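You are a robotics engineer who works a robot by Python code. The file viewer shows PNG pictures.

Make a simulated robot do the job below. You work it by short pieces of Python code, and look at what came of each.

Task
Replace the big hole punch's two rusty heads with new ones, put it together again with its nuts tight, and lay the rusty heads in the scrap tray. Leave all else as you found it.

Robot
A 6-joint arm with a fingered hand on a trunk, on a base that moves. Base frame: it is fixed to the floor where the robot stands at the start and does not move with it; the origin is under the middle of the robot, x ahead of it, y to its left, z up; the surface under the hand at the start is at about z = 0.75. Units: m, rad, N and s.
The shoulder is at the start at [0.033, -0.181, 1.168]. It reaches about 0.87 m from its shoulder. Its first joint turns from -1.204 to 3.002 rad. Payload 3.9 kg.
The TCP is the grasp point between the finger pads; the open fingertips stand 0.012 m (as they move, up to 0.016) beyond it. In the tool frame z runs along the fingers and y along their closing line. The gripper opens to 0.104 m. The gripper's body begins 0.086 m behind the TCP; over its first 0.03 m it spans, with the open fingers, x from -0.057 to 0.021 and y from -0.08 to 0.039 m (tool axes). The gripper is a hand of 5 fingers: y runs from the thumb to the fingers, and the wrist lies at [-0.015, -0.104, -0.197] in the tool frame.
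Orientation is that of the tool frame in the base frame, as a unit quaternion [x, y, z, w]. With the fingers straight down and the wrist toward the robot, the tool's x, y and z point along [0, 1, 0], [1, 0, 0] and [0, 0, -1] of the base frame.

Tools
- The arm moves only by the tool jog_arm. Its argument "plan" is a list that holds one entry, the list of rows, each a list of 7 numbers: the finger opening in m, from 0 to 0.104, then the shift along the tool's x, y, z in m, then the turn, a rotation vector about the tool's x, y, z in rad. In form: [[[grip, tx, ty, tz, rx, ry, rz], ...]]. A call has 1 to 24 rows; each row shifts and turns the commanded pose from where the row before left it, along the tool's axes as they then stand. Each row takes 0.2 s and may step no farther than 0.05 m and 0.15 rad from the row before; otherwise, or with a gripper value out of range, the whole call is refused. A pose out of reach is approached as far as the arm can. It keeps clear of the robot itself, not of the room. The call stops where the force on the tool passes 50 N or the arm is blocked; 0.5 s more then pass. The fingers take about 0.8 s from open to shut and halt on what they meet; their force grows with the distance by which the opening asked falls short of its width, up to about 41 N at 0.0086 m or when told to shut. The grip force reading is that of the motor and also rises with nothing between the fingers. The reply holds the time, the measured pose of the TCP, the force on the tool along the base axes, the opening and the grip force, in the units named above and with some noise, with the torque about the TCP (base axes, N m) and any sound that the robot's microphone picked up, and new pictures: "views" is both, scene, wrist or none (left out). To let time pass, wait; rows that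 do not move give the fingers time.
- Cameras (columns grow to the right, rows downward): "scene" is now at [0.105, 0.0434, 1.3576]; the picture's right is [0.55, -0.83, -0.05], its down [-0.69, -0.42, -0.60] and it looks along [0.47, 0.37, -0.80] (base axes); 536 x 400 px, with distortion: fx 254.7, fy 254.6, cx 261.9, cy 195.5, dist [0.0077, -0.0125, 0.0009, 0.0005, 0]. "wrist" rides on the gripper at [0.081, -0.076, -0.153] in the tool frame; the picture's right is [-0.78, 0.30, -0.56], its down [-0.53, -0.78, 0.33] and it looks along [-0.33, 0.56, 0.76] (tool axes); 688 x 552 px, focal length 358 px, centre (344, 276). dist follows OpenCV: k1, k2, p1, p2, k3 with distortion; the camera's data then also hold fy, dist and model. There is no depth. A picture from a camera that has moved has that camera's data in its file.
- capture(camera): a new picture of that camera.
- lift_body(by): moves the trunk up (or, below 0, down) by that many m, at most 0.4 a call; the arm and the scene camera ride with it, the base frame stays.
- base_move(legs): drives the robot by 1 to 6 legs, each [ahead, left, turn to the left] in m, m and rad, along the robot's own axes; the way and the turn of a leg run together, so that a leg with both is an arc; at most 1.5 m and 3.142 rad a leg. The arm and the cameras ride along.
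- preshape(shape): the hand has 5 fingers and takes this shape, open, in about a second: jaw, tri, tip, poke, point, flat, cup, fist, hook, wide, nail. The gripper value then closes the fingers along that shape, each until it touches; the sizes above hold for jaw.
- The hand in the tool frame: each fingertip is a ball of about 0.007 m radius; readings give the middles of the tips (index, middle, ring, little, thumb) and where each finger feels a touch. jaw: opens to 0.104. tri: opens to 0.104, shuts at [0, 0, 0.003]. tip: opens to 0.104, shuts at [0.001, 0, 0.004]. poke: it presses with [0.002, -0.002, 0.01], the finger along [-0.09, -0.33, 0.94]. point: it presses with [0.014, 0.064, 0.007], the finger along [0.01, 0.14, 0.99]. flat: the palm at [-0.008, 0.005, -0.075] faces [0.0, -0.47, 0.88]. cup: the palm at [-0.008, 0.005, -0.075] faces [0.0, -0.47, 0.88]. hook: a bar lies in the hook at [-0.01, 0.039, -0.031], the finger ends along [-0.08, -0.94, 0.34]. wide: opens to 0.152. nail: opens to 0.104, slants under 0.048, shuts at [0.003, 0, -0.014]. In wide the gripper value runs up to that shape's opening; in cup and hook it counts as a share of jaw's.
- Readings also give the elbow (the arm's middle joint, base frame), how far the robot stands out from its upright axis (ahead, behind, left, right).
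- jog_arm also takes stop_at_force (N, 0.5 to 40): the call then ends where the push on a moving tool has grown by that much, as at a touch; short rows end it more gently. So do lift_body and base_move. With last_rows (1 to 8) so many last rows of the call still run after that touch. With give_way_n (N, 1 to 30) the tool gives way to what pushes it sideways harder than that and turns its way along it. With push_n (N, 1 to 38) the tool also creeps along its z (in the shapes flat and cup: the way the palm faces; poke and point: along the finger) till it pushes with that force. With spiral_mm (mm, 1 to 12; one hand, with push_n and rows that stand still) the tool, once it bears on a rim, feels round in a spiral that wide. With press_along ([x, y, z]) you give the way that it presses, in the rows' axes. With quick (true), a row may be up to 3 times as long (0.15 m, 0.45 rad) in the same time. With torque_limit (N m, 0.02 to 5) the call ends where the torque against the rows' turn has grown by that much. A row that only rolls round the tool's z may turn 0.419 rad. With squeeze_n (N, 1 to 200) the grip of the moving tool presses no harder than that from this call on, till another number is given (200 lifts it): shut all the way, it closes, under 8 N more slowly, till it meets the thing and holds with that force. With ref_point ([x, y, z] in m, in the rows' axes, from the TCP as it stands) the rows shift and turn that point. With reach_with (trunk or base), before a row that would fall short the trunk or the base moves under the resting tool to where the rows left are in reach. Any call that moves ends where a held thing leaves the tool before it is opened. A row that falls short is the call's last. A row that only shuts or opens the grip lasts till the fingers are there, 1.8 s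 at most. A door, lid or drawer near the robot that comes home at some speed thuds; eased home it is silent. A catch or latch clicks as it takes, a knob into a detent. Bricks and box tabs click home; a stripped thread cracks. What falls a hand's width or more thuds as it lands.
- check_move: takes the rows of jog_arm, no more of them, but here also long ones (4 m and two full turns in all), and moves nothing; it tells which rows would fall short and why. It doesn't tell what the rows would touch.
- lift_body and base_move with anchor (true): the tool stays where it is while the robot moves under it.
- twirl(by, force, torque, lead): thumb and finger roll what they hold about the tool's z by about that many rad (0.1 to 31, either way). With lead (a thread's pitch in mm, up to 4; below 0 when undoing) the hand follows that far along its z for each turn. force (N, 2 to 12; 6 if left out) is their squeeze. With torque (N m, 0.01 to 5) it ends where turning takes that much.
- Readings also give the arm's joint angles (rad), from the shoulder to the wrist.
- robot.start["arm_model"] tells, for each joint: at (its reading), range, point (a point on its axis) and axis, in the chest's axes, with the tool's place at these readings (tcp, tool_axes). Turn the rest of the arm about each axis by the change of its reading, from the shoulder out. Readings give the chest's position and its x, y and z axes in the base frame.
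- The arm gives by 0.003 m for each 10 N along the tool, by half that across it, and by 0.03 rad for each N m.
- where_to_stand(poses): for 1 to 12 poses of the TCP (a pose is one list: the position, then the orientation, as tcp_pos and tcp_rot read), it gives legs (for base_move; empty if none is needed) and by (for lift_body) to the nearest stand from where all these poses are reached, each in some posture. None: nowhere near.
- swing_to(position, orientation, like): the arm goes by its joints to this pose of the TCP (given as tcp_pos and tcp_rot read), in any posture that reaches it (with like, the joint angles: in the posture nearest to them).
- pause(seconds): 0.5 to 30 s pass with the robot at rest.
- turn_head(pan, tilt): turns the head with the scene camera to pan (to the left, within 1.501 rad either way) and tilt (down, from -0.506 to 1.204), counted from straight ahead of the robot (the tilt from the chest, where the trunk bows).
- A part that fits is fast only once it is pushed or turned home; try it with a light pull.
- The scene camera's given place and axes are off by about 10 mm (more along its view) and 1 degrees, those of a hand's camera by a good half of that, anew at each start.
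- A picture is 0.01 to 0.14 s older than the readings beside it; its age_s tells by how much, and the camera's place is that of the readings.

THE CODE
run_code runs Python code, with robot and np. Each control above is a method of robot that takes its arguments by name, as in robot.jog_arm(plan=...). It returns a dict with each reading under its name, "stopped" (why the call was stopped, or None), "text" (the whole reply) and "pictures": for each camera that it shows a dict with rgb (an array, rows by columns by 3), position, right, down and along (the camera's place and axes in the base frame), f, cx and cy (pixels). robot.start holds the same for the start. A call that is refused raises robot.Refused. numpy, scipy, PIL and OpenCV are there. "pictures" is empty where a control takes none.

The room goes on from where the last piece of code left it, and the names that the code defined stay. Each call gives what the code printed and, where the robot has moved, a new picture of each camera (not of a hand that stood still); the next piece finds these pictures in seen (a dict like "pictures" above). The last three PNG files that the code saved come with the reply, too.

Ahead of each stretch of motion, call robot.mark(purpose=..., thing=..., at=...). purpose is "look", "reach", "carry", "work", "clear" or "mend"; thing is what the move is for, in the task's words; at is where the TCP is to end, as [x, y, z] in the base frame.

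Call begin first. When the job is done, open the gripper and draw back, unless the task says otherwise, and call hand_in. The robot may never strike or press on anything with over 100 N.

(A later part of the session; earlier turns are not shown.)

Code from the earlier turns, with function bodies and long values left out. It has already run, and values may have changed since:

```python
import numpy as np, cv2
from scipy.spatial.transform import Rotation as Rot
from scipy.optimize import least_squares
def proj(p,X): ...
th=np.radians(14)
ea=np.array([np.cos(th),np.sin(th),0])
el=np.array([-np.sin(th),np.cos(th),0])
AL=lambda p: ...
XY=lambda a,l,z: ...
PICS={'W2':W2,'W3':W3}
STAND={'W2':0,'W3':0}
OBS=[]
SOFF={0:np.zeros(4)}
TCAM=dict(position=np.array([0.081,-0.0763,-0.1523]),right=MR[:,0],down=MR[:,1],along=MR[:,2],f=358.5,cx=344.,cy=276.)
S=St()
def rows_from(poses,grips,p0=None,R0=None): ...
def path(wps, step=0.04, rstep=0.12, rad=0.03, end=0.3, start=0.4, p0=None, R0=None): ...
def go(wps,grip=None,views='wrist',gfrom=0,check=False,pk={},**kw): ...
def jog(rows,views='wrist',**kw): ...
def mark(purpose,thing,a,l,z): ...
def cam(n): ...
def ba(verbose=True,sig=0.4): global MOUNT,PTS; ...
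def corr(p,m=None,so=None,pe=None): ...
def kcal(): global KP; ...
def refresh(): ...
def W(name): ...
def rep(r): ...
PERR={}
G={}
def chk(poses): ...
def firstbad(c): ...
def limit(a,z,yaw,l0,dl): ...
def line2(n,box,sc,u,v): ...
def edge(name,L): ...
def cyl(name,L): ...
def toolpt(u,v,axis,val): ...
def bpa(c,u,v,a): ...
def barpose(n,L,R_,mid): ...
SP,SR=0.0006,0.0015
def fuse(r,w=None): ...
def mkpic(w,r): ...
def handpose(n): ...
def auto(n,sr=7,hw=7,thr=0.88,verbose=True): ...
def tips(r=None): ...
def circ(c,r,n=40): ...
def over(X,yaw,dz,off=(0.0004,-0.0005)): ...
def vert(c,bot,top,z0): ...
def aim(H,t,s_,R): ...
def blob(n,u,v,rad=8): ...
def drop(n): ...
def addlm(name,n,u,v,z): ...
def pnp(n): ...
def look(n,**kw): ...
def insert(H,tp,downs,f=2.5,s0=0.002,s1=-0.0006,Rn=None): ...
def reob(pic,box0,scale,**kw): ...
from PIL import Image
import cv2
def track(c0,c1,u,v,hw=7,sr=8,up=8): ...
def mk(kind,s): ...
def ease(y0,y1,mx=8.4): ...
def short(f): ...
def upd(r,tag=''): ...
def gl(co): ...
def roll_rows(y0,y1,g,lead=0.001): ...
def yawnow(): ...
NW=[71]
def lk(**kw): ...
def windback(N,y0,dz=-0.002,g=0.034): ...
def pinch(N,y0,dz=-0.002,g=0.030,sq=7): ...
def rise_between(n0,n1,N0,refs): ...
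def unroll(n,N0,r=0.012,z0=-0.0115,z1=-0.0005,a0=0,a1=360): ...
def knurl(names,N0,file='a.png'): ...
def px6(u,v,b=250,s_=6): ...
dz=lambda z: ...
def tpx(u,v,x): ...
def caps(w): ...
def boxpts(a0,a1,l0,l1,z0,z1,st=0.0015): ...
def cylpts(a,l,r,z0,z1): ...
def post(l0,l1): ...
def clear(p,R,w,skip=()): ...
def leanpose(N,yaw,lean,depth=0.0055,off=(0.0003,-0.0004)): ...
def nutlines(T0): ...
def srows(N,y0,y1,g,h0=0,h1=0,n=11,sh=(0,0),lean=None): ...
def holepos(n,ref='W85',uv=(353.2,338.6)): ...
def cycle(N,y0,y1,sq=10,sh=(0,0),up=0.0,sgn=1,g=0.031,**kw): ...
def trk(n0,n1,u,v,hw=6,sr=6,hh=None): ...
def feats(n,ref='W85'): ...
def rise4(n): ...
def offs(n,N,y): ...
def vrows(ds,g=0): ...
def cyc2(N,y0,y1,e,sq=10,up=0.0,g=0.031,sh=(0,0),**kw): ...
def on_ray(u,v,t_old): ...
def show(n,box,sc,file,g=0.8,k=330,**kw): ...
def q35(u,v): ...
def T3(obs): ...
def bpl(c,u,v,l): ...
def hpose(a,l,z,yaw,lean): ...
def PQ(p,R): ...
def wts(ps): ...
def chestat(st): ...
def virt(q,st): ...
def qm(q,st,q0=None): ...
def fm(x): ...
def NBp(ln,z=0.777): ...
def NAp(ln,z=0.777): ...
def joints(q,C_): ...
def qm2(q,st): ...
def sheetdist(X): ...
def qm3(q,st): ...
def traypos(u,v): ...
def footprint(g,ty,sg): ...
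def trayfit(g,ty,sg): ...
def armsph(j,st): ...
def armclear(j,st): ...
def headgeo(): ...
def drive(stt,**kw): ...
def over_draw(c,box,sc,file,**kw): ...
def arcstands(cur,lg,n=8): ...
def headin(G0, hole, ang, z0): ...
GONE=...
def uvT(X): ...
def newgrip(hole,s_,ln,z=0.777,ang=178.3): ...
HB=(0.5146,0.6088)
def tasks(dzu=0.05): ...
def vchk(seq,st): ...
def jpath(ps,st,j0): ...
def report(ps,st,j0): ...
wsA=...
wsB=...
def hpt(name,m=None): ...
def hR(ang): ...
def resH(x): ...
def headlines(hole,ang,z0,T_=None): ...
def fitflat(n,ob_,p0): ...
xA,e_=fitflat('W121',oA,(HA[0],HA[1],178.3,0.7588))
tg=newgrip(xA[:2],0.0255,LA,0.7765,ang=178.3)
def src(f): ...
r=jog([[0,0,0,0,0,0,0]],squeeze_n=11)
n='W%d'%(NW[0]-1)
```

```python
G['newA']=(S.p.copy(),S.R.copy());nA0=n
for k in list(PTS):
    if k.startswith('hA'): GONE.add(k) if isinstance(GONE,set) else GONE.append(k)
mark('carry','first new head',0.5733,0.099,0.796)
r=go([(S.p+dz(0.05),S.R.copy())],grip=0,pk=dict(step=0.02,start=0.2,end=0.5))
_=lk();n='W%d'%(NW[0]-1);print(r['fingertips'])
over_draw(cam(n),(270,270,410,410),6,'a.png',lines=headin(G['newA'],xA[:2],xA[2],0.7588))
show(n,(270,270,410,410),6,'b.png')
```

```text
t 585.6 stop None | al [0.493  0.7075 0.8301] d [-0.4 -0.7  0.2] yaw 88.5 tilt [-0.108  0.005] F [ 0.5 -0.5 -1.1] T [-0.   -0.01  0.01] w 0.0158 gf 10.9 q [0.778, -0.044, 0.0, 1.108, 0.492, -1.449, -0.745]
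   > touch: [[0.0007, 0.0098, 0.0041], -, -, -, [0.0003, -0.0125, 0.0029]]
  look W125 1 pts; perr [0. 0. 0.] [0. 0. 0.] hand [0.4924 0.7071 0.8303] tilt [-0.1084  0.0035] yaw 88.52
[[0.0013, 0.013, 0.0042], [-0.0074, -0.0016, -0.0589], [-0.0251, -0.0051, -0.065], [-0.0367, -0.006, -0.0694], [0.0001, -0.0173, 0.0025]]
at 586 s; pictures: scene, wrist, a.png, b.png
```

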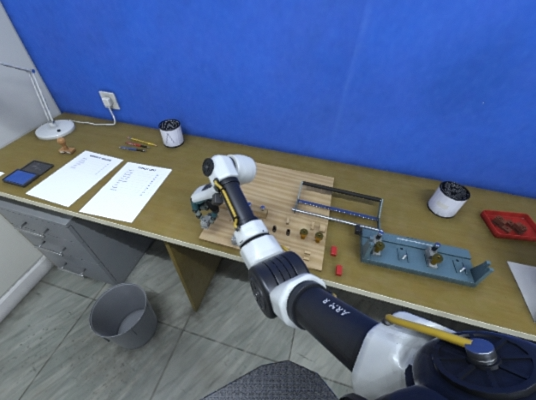

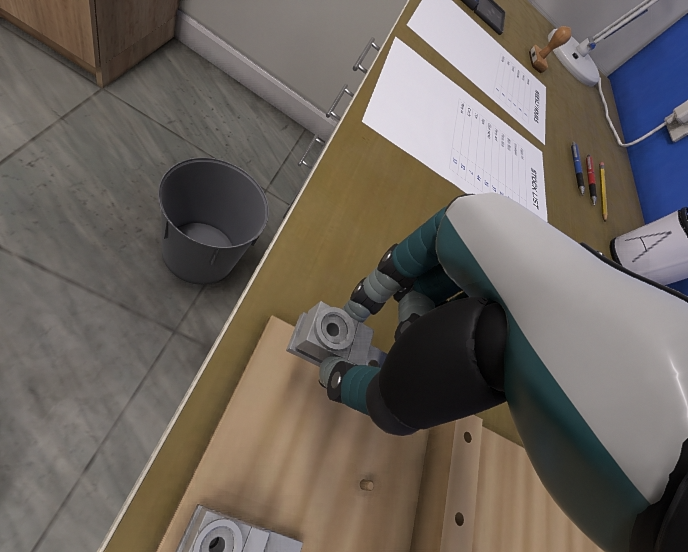

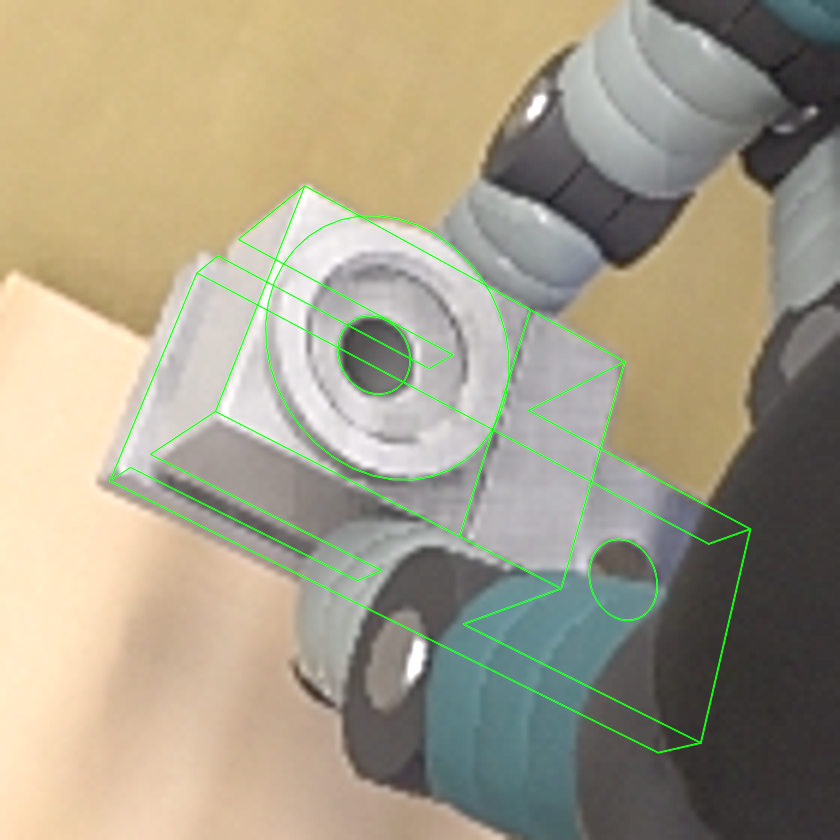

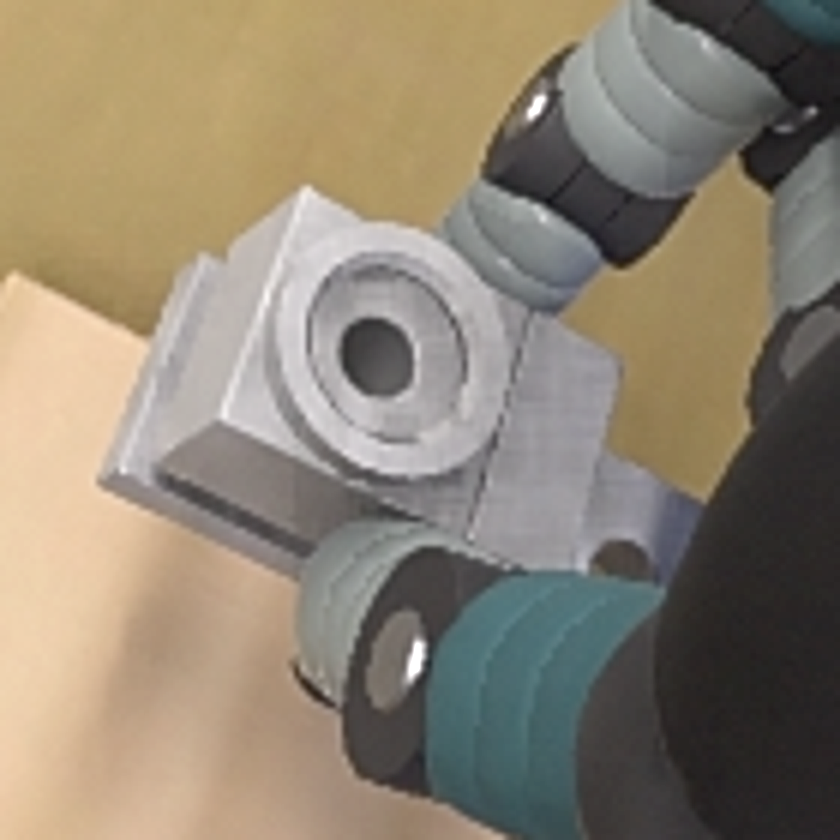

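```python
def inhand(G0,hole,ang,z0):
    ph=XY(hole[0],hole[1],z0);Rh=hR(ang)
    return G0[1].T@(ph-G0[0]),G0[1].T@Rh
def place(TH,hole,ang,z0):
    ph=XY(hole[0],hole[1],z0);Rh=hR(ang);R=Rh@TH[1].T
    return ph-R@TH[0],R
THA=inhand(G['newA'],xA[:2],xA[2],0.7588)
print(THA)
hov=place(THA,(0.5475,0.099),0,0.808)
print(AL(hov[0]),np.degrees(np.arctan2(hov[1][1,1],hov[1][0,1])-th),AL(hov[1][:,2]))
ws=[(XY(0.515,0.69,0.865),wsA[0][1])]+wsA[1:4]+[(hov[0]+XY(0.006,0.001,0.023),hov[1]),hov]
for pk_ in [dict(step=0.045,rstep=0.14,rad=0.05),dict(step=0.048,rstep=0.147,rad=0.06,start=0.5,end=0.35)]:
    ps=path(ws,**pk_);print(len(ps))
for p,R in ps: print(AL(p),round(np.degrees(np.arctan2(R[1,1],R[0,1])-th),1),clear(p,R,0.016))
```

```text
(array([-0.0273, -0.0007,  0.0184]), array([[ 0.9941, -0.0047,  0.108 ],
       [-0.0047, -1.    ,  0.0002],
       [ 0.108 , -0.0007, -0.9941]]))
[0.5726 0.0982 0.8293] -90.27181240065832 [ 0.108  -0.0007 -0.9941]
26
25
[0.504  0.6983 0.8482] 86.7 (np.float64(432.5), 'postL', 'T')
[0.5265 0.6751 0.8633] 82.3 (np.float64(411.8), 'postL', 'T')
[0.5355 0.6647 0.8654] 74.2 (np.float64(402.6), 'postL', 'T')
[0.5463 0.6518 0.8671] 66.1 (np.float64(391.6), 'postL', 'T')
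[0.5593 0.636  0.8681] 58.1 (np.float64(378.4), 'postL', 'T')
[0.5726 0.6198 0.869 ] 50.0 (np.float64(365.5), 'postL', 'T')
[0.5859 0.6036 0.8699] 41.9 (np.float64(353.4), 'postL', 'T')
[0.599  0.5872 0.8708] 33.8 (np.float64(338.0), 'postL', 'L')
[0.6108 0.5692 0.8717] 25.7 (np.float64(320.1), 'postL', 'L')
[0.6211 0.5491 0.8725] 17.6 (np.float64(300.9), 'postL', 'L')
[0.6303 0.5239 0.8734] 9.6 (np.float64(277.8), 'postL', 'L')
[0.6367 0.4933 0.8741] 1.5 (np.float64(250.3), 'postL', 'L')
[0.6408 0.4597 0.8748] -6.6 (np.float64(220.8), 'postL', 'L')
[0.6448 0.4261 0.8755] -14.7 (np.float64(192.3), 'postL', 'L')
[0.6488 0.3924 0.8761] -22.8 (np.float64(165.8), 'postL', 'L')
[0.6528 0.3587 0.8768] -30.8 (np.float64(142.6), 'postL', 'L')
[0.6553 0.3273 0.8772] -38.9 (np.float64(124.0), 'postL', 'L')
[0.6556 0.2944 0.8772] -46.9 (np.float64(107.8), 'postL', 'L')
[0.6521 0.2502 0.8765] -55.0 (np.float64(91.2), 'pin1', 'L')
[0.6461 0.2096 0.8752] -63.0 (np.float64(69.6), 'pin1', 'T')
[0.6393 0.1718 0.8737] -71.1 (np.float64(53.0), 'pin1', 'T')
[0.6281 0.1407 0.8703] -79.0 (np.float64(47.8), 'pin1', 'T')
[0.597  0.1109 0.8588] -86.4 (np.float64(45.9), 'pin1', 'T')
[0.5771 0.0992 0.8447] -90.3 (np.float64(46.7), 'pin1', 'T')
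[0.5726 0.0982 0.8293] -90.3 (np.float64(40.5), 'pin1', 'T')
at 586 s; pictures: none, as the robot has not moved
```

```python
def ylean(yaw,lean): return hpose(0,0,0,yaw,lean)[1]
ws=[(XY(0.518,0.685,0.865),ylean(74,-6))]+wsA[1:4]+[(hov[0]+XY(0.006,0.001,0.023),hov[1]),hov]
pk_=dict(step=0.046,rstep=0.145,rad=0.06,start=0.5,end=0.33)
ps=path(ws,**pk_);print(len(ps))
c=chk(ps[:24]);print(c['text'][:400])
for p,R in ps[:4]+ps[-6:]: print(AL(p),round(np.degrees(np.arctan2(R[1,1],R[0,1])-th),1),clear(p,R,0.016))
```

```text
24
every row is in reach
fingertips at the last pose, as now bent (base frame): [[0.535, 0.221, 0.827], [0.516, 0.232, 0.889], [0.498, 0.231, 0.893], [0.486, 0.229, 0.896], [0.527, 0.25, 0.828]]
[0.4997 0.7009 0.8402] 84.4 (np.float64(434.3), 'postL', 'T')
[0.5178 0.6836 0.8587] 76.2 (np.float64(419.8), 'postL', 'T')
[0.5338 0.6655 0.8645] 68.0 (np.float64(404.2), 'postL', 'T')
[0.5459 0.6513 0.8667] 59.8 (np.float64(392.6), 'postL', 'T')
[0.6458 0.2079 0.8752] -63.4 (np.float64(68.6), 'pin1', 'T')
[0.6388 0.1698 0.8736] -71.6 (np.float64(52.5), 'pin1', 'T')
[0.6265 0.1378 0.8697] -79.4 (np.float64(47.6), 'pin1', 'T')
[0.5951 0.1097 0.858 ] -86.9 (np.float64(46.1), 'pin1', 'T')
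[0.5766 0.099  0.8437] -90.3 (np.float64(46.5), 'pin1', 'T')
[0.5726 0.0982 0.8293] -90.3 (np.float64(40.5), 'pin1', 'T')
at 586 s; pictures: scene, wrist
```

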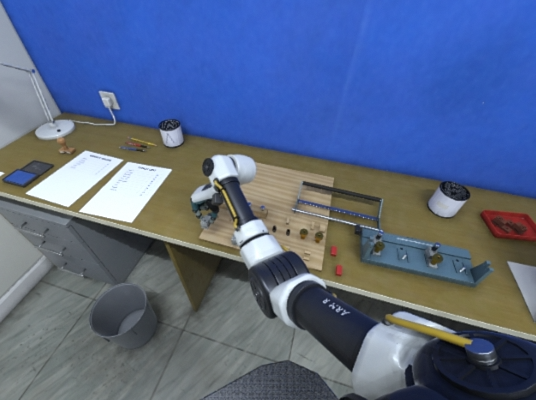

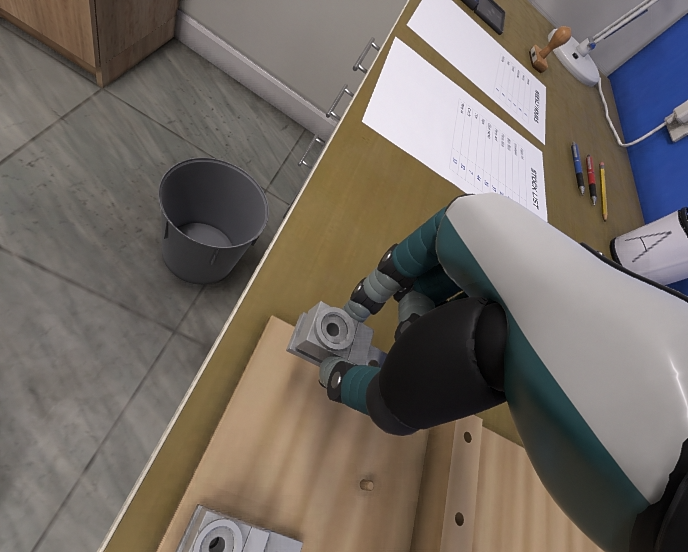

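```python
r=go(ws,grip=0,pk=pk_)
_=lk();n='W%d'%(NW[0]-1);print(r['fingertips'])
over_draw(cam(n),(270,270,410,410),6,'a.png',lines=headin(G['newA'],xA[:2],xA[2],0.7588))
over_draw(cam(n),(150,230,470,552),3,'b.png',lines=headlines((0.5475,0.099),0,0.775)+headlines((0.5475,0.179),0,0.775))
show(n,(150,230,470,552),3,'c.png')
```

```text
t 590.7 stop None | al [0.5699 0.0979 0.83  ] d [0.3 0.6 0.8] yaw -90.3 tilt [ 0.108 -0.002] F [ 0.2 -0.4 -0.8] T [-0.01 -0.01  0.  ] w 0.0157 gf 11.2 q [-0.157, 1.037, 0.0, 1.662, 0.492, -1.815, 2.37]
   > touch: [[0.0021, 0.0105, 0.0048], -, -, -, [0.0012, -0.0123, 0.0032]]
  look W126 4 pts; perr [ 0.6 -0.4  0.3] [-0.2 -0.3 -0.1] hand [0.571  0.0973 0.8307] tilt [ 0.1103 -0.0018] yaw -90.29
[[0.0013, 0.013, 0.0042], [-0.0074, -0.0016, -0.0589], [-0.0252, -0.0053, -0.0657], [-0.0367, -0.006, -0.0694], [0.0015, -0.0169, 0.0028]]
at 591 s; pictures: scene, wrist, a.png, b.png, c.png
```

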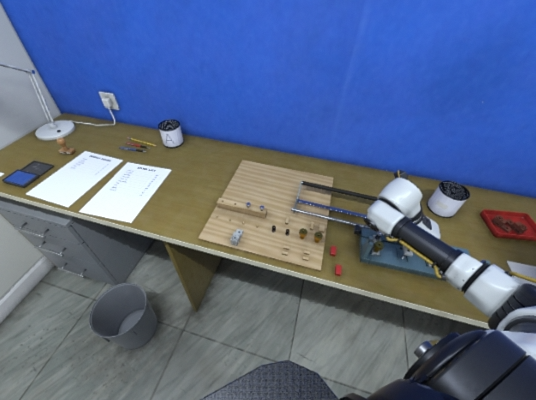

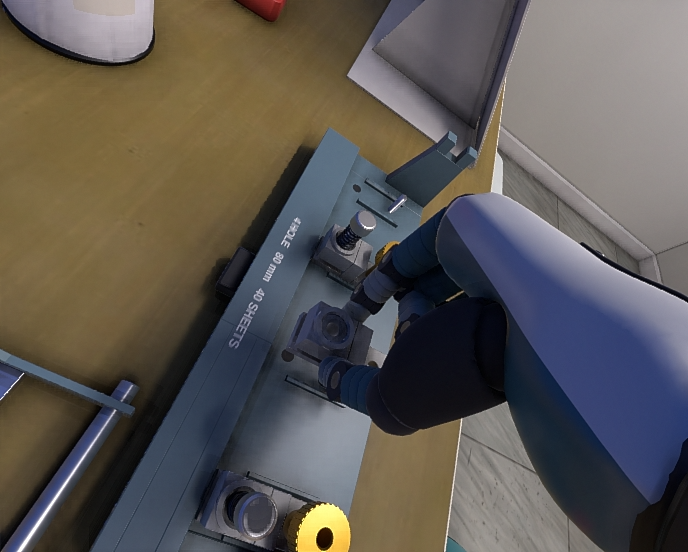

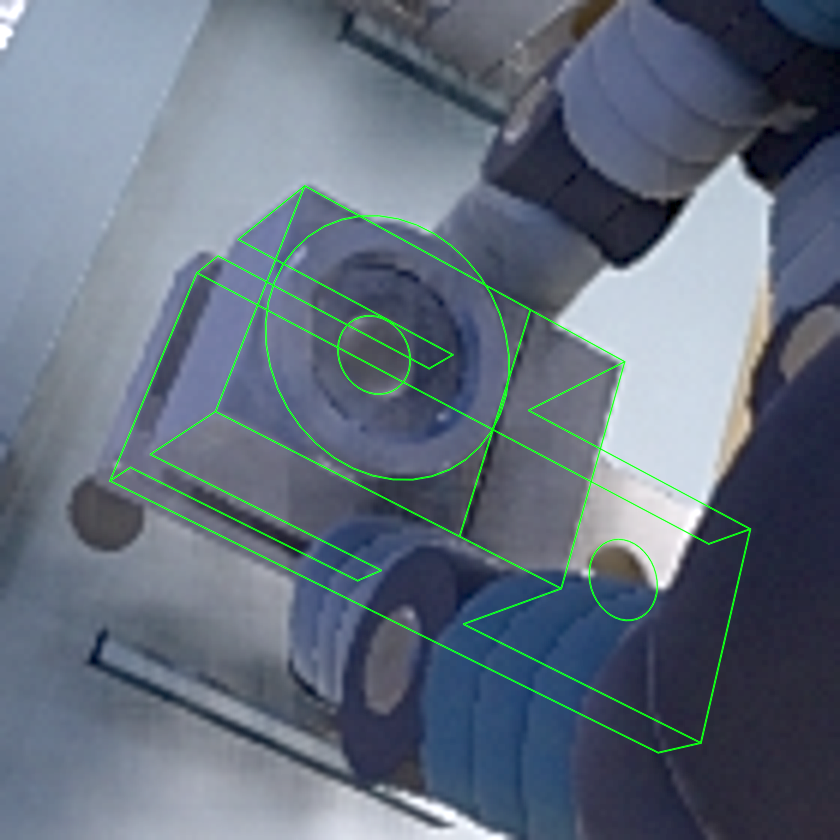

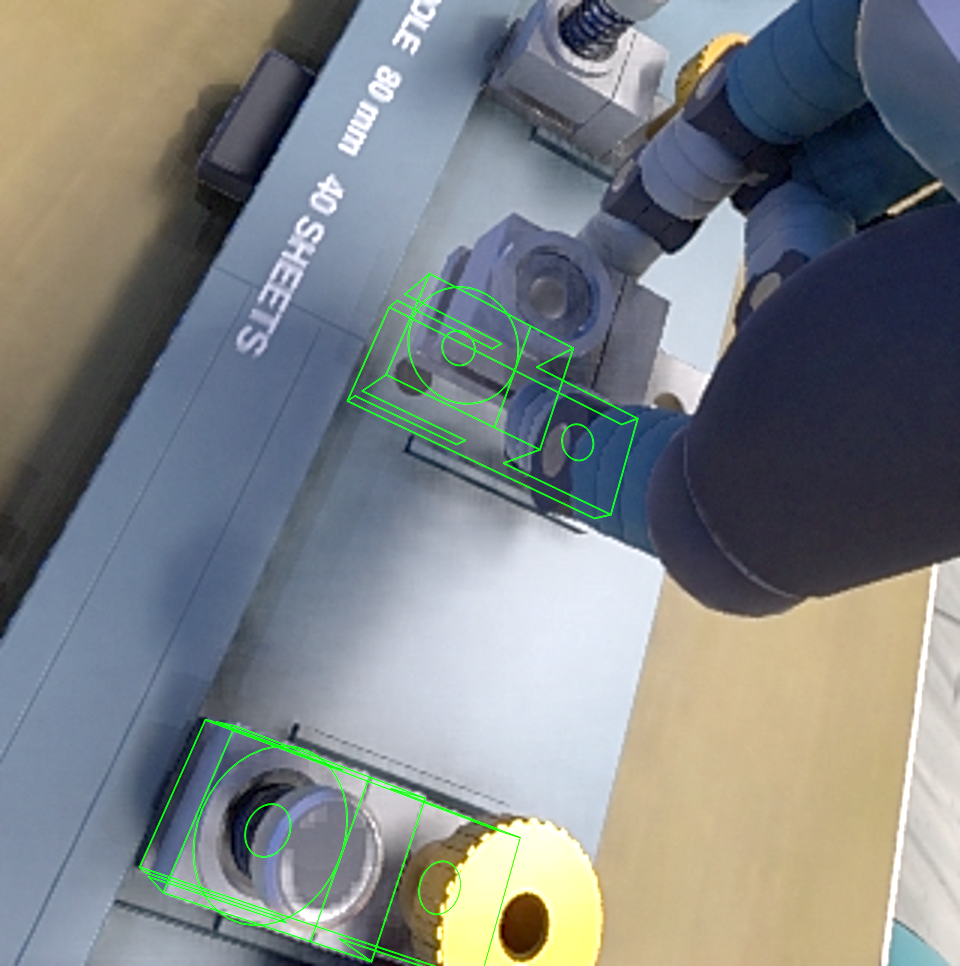

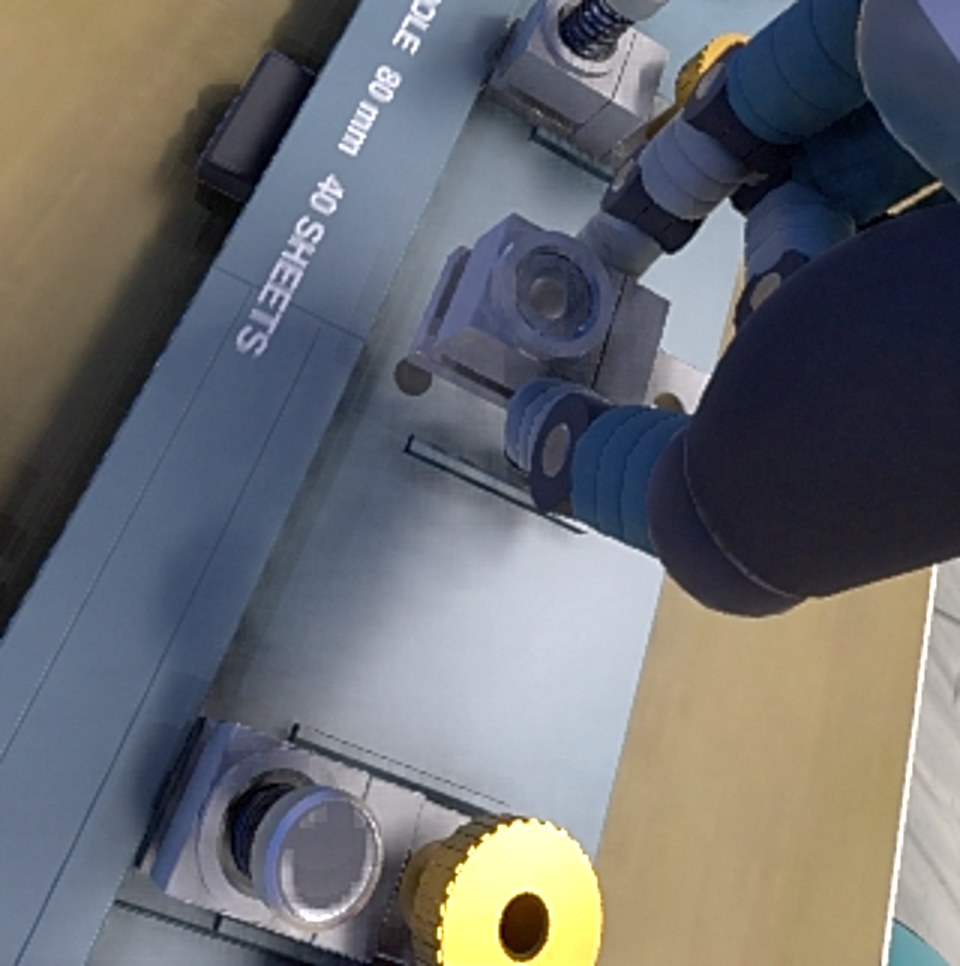

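```python
n='W126'
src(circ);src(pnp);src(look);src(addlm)
print([k for k in PTS if k not in GONE])
def punchlines():
    L=[]
    for l in (0.179,0.099,0.0195,-0.0607):
        L.append(circ(XY(0.5835,l,0.775),0.0033))
    for l in (0.179,0.0195):
        L+= [circ(XY(0.5835,l,0.829),0.007),circ(XY(0.5475,l,0.816),0.0123),circ(XY(0.5475,l,0.816),0.003)]
    for X in ((0.5475,0.099),(0.548,-0.0607)):
        L+=[circ(XY(*X,0.796),0.003),circ(XY(*X,0.775),0.003)]
    return L
over_draw(cam(n),(190,440,370,552),5,'a.png',lines=punchlines())
over_draw(cam(n),(300,160,440,290),6,'b.png',lines=punchlines())
over_draw(cam(n),(260,320,370,420),8,'c.png',lines=punchlines())
```

```text
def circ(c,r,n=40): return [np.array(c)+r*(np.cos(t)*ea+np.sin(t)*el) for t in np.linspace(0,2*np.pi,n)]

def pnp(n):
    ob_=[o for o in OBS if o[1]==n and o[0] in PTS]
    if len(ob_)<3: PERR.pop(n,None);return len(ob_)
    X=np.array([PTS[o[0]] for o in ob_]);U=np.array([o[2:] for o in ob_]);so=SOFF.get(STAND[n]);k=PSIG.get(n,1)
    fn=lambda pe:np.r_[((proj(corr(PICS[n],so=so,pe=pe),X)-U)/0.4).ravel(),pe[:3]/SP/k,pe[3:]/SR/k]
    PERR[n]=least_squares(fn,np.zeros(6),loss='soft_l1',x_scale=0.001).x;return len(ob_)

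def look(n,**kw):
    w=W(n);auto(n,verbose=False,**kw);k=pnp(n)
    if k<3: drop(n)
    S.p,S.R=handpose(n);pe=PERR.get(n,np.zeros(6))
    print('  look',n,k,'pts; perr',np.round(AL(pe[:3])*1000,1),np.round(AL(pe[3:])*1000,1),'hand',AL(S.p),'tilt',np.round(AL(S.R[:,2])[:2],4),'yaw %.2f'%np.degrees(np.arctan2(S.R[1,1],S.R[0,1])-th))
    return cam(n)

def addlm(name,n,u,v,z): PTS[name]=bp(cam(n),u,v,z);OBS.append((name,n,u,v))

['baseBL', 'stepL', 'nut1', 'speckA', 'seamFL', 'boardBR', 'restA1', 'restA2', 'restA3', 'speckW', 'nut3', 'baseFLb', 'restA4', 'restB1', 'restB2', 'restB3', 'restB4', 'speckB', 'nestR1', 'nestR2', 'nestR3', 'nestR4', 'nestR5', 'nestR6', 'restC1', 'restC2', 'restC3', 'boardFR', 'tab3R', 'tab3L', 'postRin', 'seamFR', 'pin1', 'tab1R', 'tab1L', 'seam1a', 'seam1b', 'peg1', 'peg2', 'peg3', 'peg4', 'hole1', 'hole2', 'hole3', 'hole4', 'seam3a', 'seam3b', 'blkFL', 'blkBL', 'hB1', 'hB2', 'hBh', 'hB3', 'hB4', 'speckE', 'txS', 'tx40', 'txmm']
at 591 s; pictures: a.png, b.png, c.png
```

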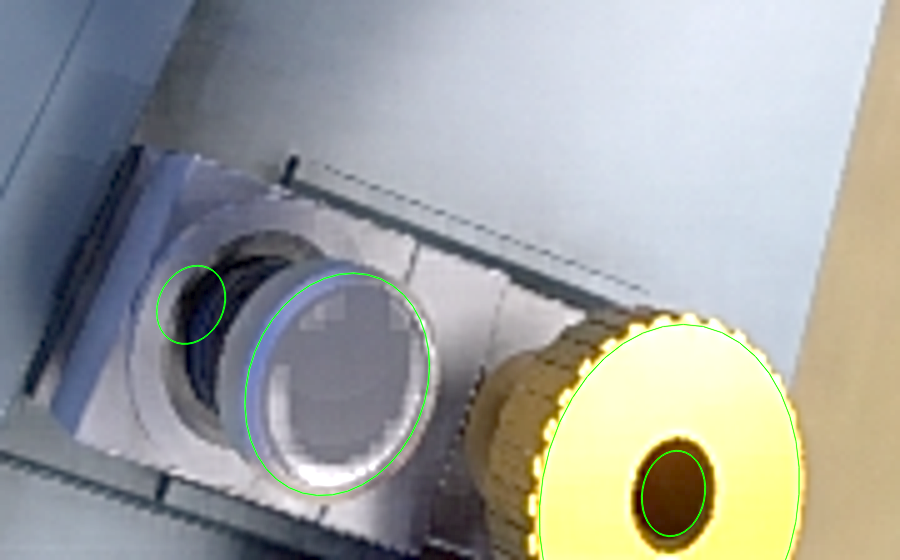

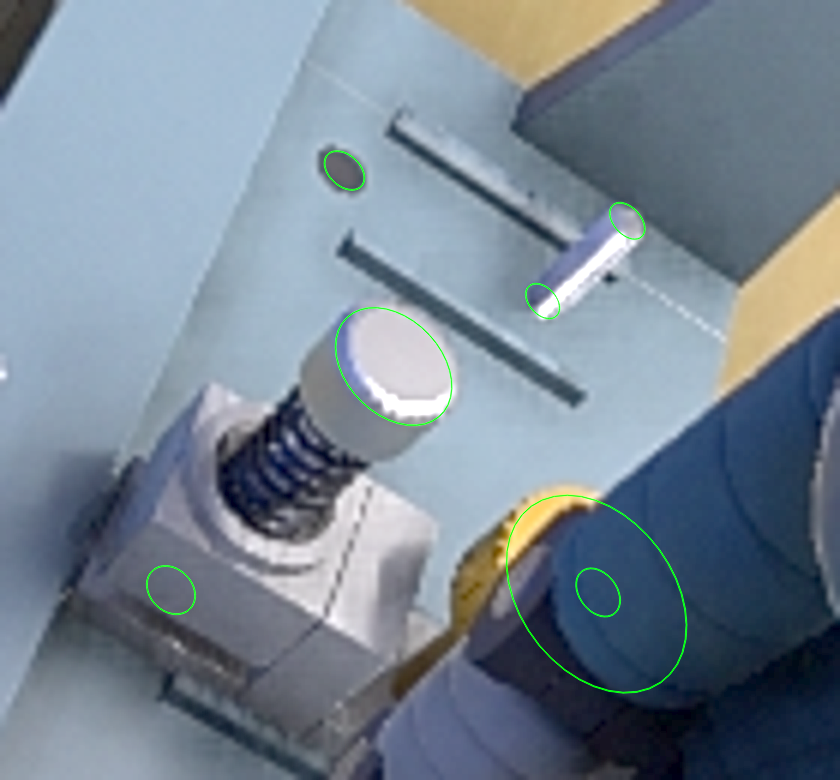

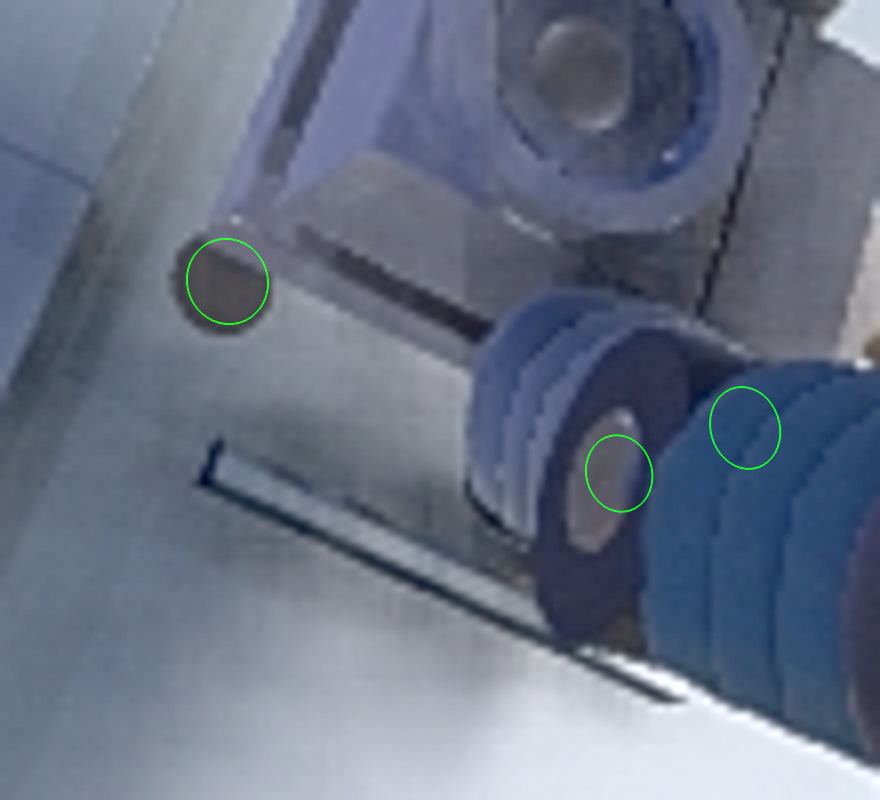

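```python
def enh(n,box,sc,lo=1,hi=99):
    im=np.array(Image.fromarray(PICS[n]['rgb']).crop(box).resize((int((box[2]-box[0])*sc),int((box[3]-box[1])*sc)),Image.BICUBIC)).astype(float)
    g=im.mean(2);a_,b_=np.percentile(g,[lo,hi]);return np.clip((im-a_)/(b_-a_)*255,0,255).astype(np.uint8)
def grid(im,box,sc,st=5):
    im=im.copy()
    for u in range(box[0]+(-box[0])%st,box[2],st):
        x=int((u-box[0])*sc);cv2.line(im,(x,0),(x,8 if u%10 else 16),(255,255,0),1)
        if u%10==0: cv2.putText(im,str(u),(x-14,30),0,0.4,(255,255,0),1)
    for v in range(box[1]+(-box[1])%st,box[3],st):
        y=int((v-box[1])*sc);cv2.line(im,(0,y),(8 if v%10 else 16,y),(255,255,0),1)
        if v%10==0: cv2.putText(im,str(v),(18,y+4),0,0.4,(255,255,0),1)
    return im
box=(280,295,390,375)
Image.fromarray(grid(enh('W125',box,10),box,10)).save('a.png')
Image.fromarray(grid(enh('W126',box,10,1,85),box,10)).save('b.png')
```

```text
at 591 s; pictures: a.png, b.png
```

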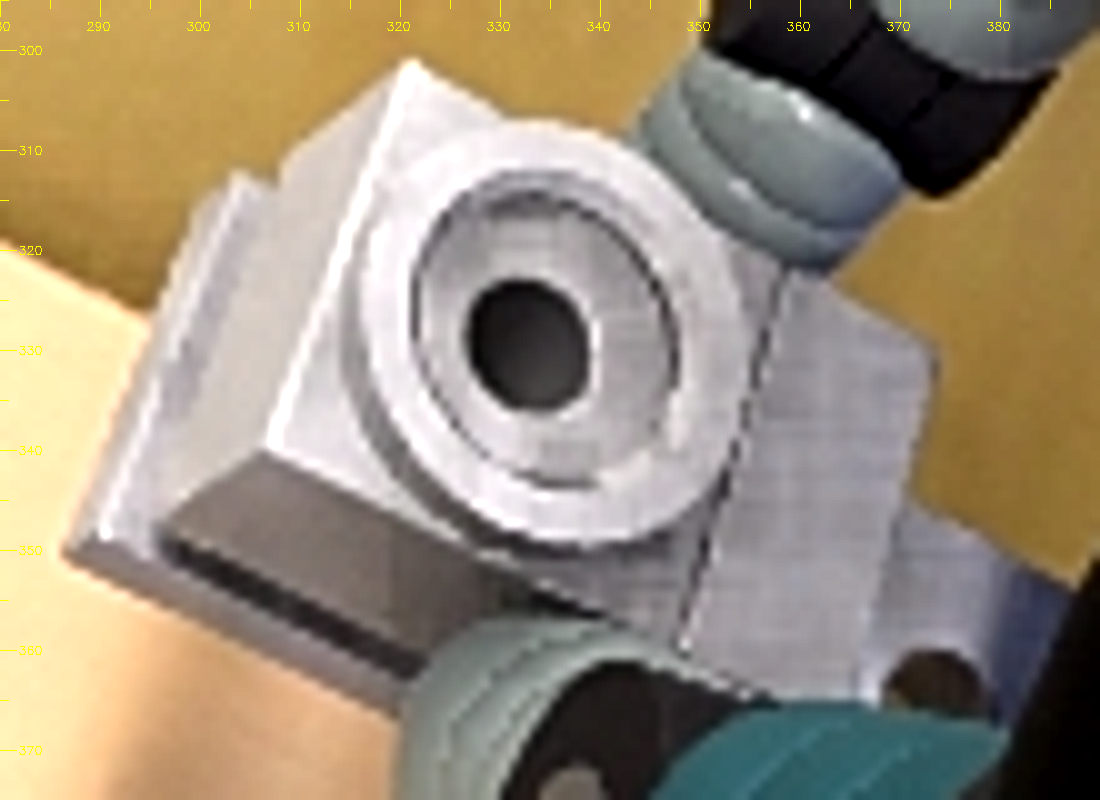

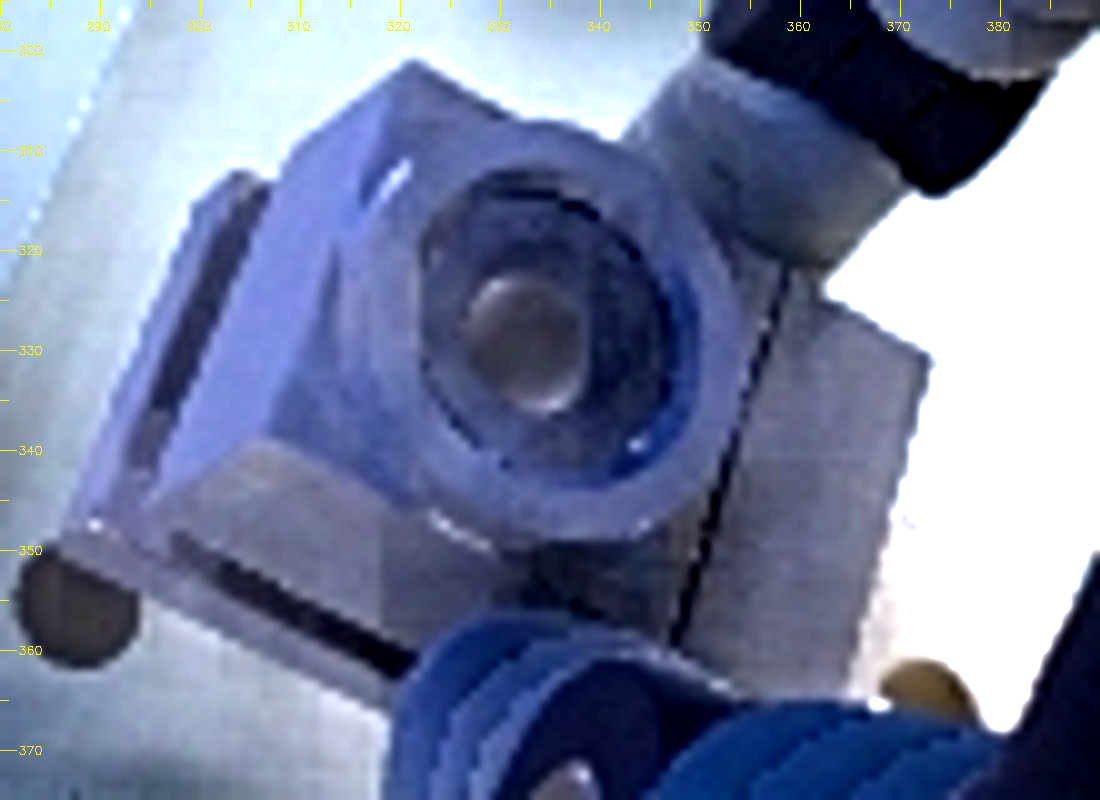

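```python
def mpnp(n,obs,sig=0.4,k=3):
    X=np.array([o[0] for o in obs]);U=np.array([o[1] for o in obs]);so=SOFF.get(STAND[n])
    fn=lambda pe:np.r_[((proj(corr(PICS[n],so=so,pe=pe),X)-U)/sig).ravel(),pe[:3]/SP/k,pe[3:]/SR/k]
    s_=least_squares(fn,np.zeros(6),loss='soft_l1',x_scale=0.001);PERR[n]=s_.x
    p_,R_=handpose(n);print('res',np.round(s_.fun[:-6].reshape(-1,2)*sig,1).tolist(),'hand',AL(p_),'yaw %.2f'%np.degrees(np.arctan2(R_[1,1],R_[0,1])-th),'tilt',AL(R_[:,2])[:2]);return p_,R_
ob126=[(XY(0.5835,0.179,0.829),(258.6,515.6)),(XY(0.5475,0.179,0.816),(324.8,539.0)),(XY(0.5838,-0.0607,0.775),(357.2,188.0)),(XY(0.5835,0.0195,0.829),(366.3,220.0)),(XY(0.548,-0.0607,0.796),(404.3,196.7)),(XY(0.5835,0.099,0.775),(287.75,355.4))]
ob126+=[(PTS[o[0]],o[2:]) for o in OBS if o[1]=='W126']
print([(o[0],AL(PTS[o[0]])) for o in OBS if o[1]=='W126'])
S.p,S.R=mpnp('W126',ob126)
tc=corr(TCAM)
def refit(TH,pairs,prior=(0.002,0.002,0.0004,0.01,0.03,0.06)):
    # pairs: (head point, pixel before, pixel after)
    Xh=np.array([p[0] for p in pairs]);d=np.array([np.array(p[2])-np.array(p[1]) for p in pairs])
    c0=np.array([0.0255,0,0.018])
    def T2(x):
        Rr=Rot.from_rotvec(x[3:]).as_matrix();return TH[0]+TH[1]@(x[:3]+c0-Rr@c0),TH[1]@Rr
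    U0=proj(tc,TH[0]+Xh@TH[1].T)
    def fn(x):
        p_,R_=T2(x);return np.r_[((proj(tc,p_+Xh@R_.T)-U0-d)/0.3).ravel(),x/np.array(prior)]
    s_=least_squares(fn,np.zeros(6),x_scale=0.001);print('shift mm',np.round(s_.x[:3]*1000,2),'rot deg',np.round(np.degrees(s_.x[3:]),2),'res',np.round(np.std(s_.fun[:-6])*0.3,2))
    return T2(s_.x)
for k in ['end_top_p','end_top_m','end_0_p','end_0_m','web_top_p','web_top_m','hole']: print(k,proj(tc,THA[0]+THA[1]@hpt(k))[0].round(1))
```

```text
[('speckE', array([0.7394, 0.0083, 0.7505])), ('txS', array([0.6162, 0.1091, 0.78  ])), ('tx40', array([0.6167, 0.076 , 0.7803])), ('txmm', array([0.6178, 0.0571, 0.7804]))]
res [[-0.5, 0.6], [0.3, -0.4], [-0.2, 0.2], [-0.5, 0.7], [0.2, 0.0], [0.8, -0.4], [-0.1, -0.1], [0.0, -0.2], [-0.1, 0.1], [0.3, -0.3]] hand [0.571  0.0973 0.8304] yaw -90.28 tilt [ 0.1105 -0.0037]
end_top_p [305.8 338.5]
end_top_m [320.7 300.9]
end_0_p [288.3 350.1]
end_0_m [302.7 315.4]
web_top_p [363.5 368. ]
web_top_m [374.1 330.2]
hole [373.8 366.5]
at 591 s; pictures: none, as the robot has not moved
```

```python
pairs=[(hpt('end_top_m'),(321.2,300.8),(321.6,300.8)),(hpt('end_top_p'),(306.7,340.0),(306.2,338.7)),(hpt('end_0_p'),(286.3,350.3),(286.0,349.3)),
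(hpt('end_s0_m'),(304,312),(304,312)),(hpt('web_top_m'),(373.8,330.2),(373.3,330.9)),(hpt('seam_top_p'),(348.2,359.8),(347.5,359.5)),(hpt('hole'),(373.3,359.8),(372.6,360.8)),(hpt('bore'),(332.8,329.6),(332.7,329.2))]
THA2=refit(THA,pairs)
def headnow(TH):
    p_=S.p+S.R@TH[0];R_=S.R@TH[1];x=AL(R_[:,0]);z_=AL(R_[:,2])
    print('hole bottom',AL(p_),'ang %.2f'%np.degrees(np.arctan2(R_[:,0]@el,R_[:,0]@ea)),'up',z_[:2]);return p_,R_
headnow(THA);headnow(THA2)
t1=place(THA2,(0.5475,0.099),0,0.800);print(AL(t1[0]-S.p),np.degrees(Rot.from_matrix(t1[1]@S.R.T).as_rotvec()))
```

```text
shift mm [ 0.07 -0.02 -0.36] rot deg [ 0.38 -0.02 -1.23] res 0.18
hole bottom [0.5459 0.098  0.809 ] ang -0.01 up [-0.0025  0.003 ]
hole bottom [0.546  0.0987 0.8087] ang -1.24 up [-0.003  -0.0036]
[ 0.0016  0.0009 -0.0087] [-0.2437  0.1117  1.2354]
at 591 s; pictures: none, as the robot has not moved
```

```python
t1=place(THA2,(0.5474,0.099),0,0.7985)
r=go([t1],grip=0,pk=dict(step=0.004,start=0.6,end=0.4),stop_at_force=2.5)
_=lk();n='W%d'%(NW[0]-1);print(r['fingertips'])
print([(o[0]) for o in OBS if o[1]==n])
headnow(THA2)
def hl(TH): return headlines(None,None,None,T_=(S.p+S.R@TH[0],S.R@TH[1]))
over_draw(cam(n),(190,440,370,552),5,'a.png',lines=punchlines())
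over_draw(cam(n),(300,140,460,290),6,'b.png',lines=punchlines())
over_draw(cam(n),(260,290,400,420),7,'c.png',lines=punchlines()+hl(THA2))
```

```text
t 591.7 stop None | al [0.5716 0.1001 0.8208] d [ 0.8 -1.1 -1. ] yaw -89.3 tilt [ 0.105 -0.004] F [-0.6 -0.2 -1. ] T [-0.02  0.    0.02] w 0.0157 gf 11.2 q [-0.122, 0.981, 0.0, 1.627, 0.421, -1.81, 2.313]
   > touch: [[0.0014, 0.0094, 0.0048], -, -, -, [0.001, -0.0119, 0.0021]]
  look W127 4 pts; perr [ 0.3 -0.2  0.4] [-0.1 -0.4  0.5] hand [0.5724 0.0988 0.8212] tilt [ 0.1072 -0.006 ] yaw -89.28
[[0.0013, 0.013, 0.0042], [-0.0074, -0.0016, -0.0589], [-0.0252, -0.0053, -0.0657], [-0.0367, -0.006, -0.0694], [0.0015, -0.0169, 0.0028]]
['speckE', 'txS', 'tx40', 'txmm']
hole bottom [0.5474 0.0997 0.7996] ang -0.23 up [0.0005 0.0006]
at 592 s; pictures: scene, wrist, a.png, b.png, c.png
```

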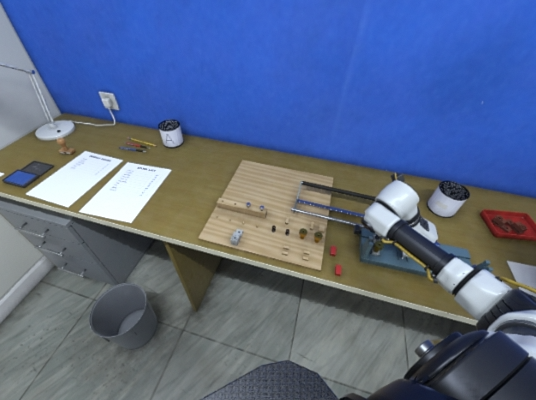

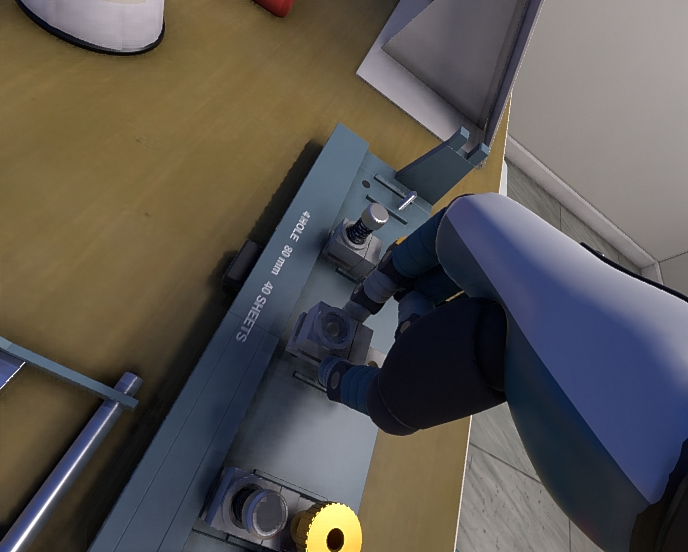

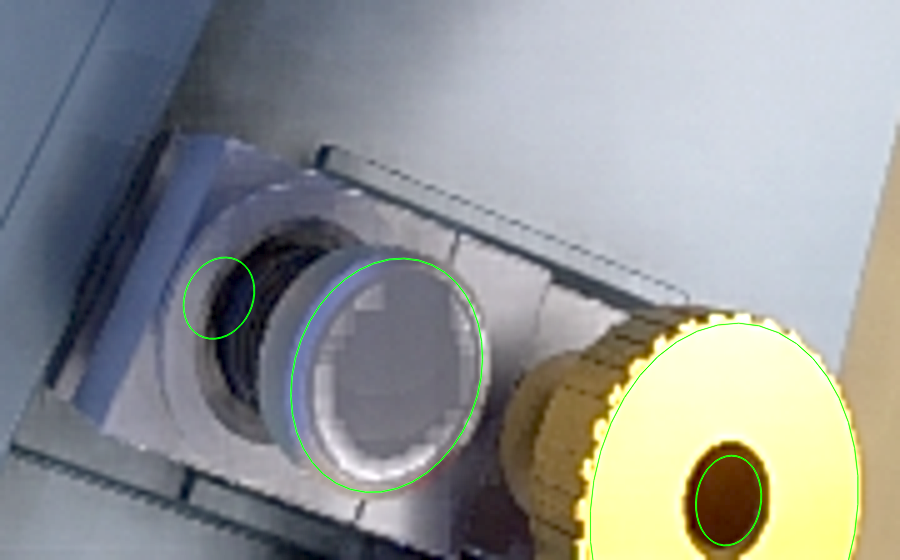

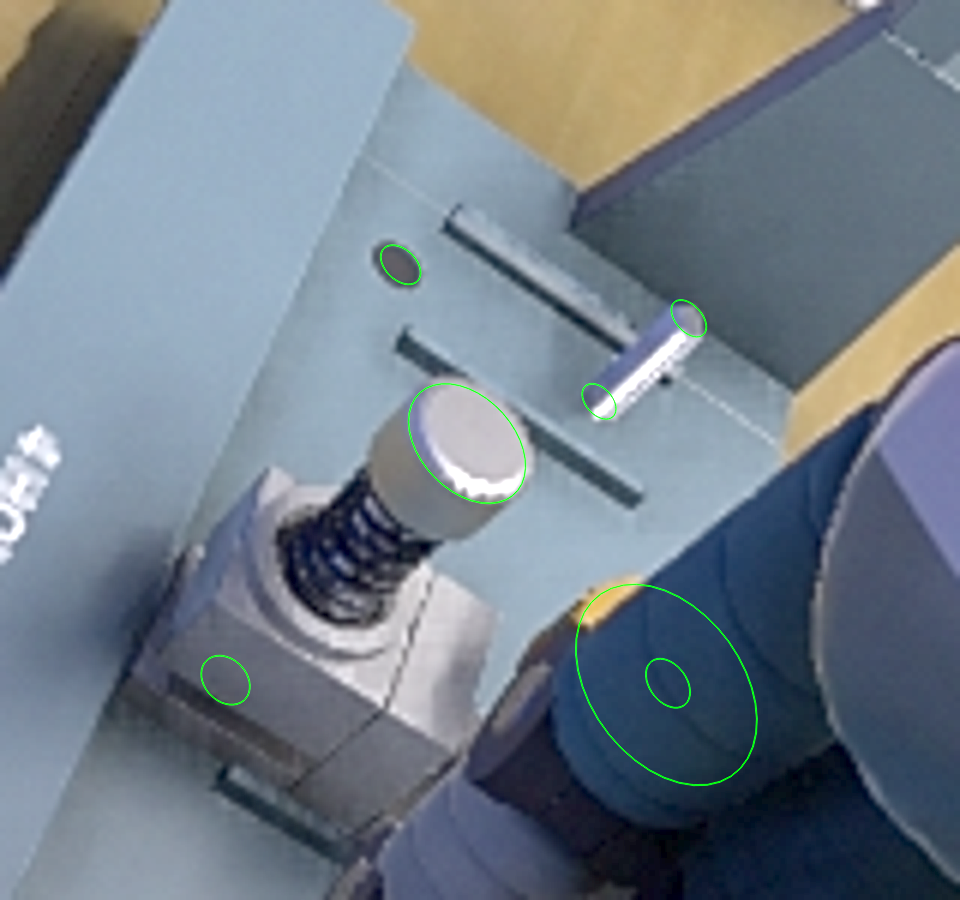

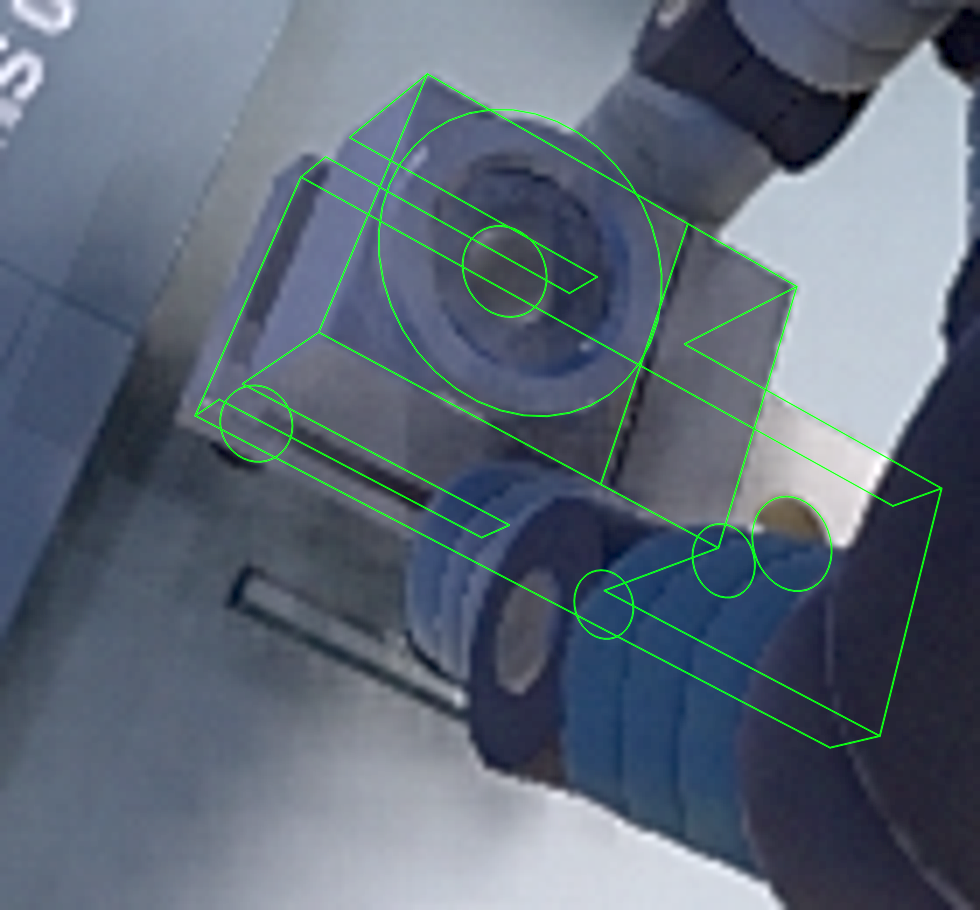

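```python
Rn=S.R.copy()
p1=S.p+XY(0,-0.0004,-0.002)
ps=[(p1,Rn)]+[(p1+dz(-k),Rn) for k in (0.003,0.006,0.009,0.011)]
r=jog(rows_from(ps,[0]*len(ps)),stop_at_force=1.8)
_=lk();n='W%d'%(NW[0]-1);print(r['fingertips'])
headnow(THA2)
over_draw(cam(n),(260,290,400,420),7,'c.png',lines=punchlines()+hl(THA2))
box=(280,295,390,375)
Image.fromarray(grid(enh(n,box,10,1,85),box,10)).save('b.png')
```

```text
t 593.1 stop None | al [0.5714 0.0987 0.8069] d [ 0.9 -0.6  1.3] yaw -89.3 tilt [ 0.106 -0.005] F [ 0.2  0.7 -1.2] T [-0.01  0.02  0.  ] w 0.0159 gf 10.8 q [-0.103, 0.934, 0.0, 1.585, 0.367, -1.789, 2.285]
   > touch: [[0.0012, 0.0101, 0.0035], -, -, -, [0.0012, -0.0111, 0.0029]]
  look W128 3 pts; perr [0.6 0.1 0.3] [-0.1 -0.4  0.3] hand [0.5724 0.0981 0.8077] tilt [ 0.1075 -0.0067] yaw -89.29
[[0.0013, 0.013, 0.0042], [-0.0074, -0.0016, -0.0589], [-0.0252, -0.0053, -0.0657], [-0.0367, -0.006, -0.0694], [0.0015, -0.0169, 0.0028]]
hole bottom [0.5474 0.0989 0.7861] ang -0.25 up [0.0002 0.0012]
at 593 s; pictures: scene, wrist, c.png, b.png
```

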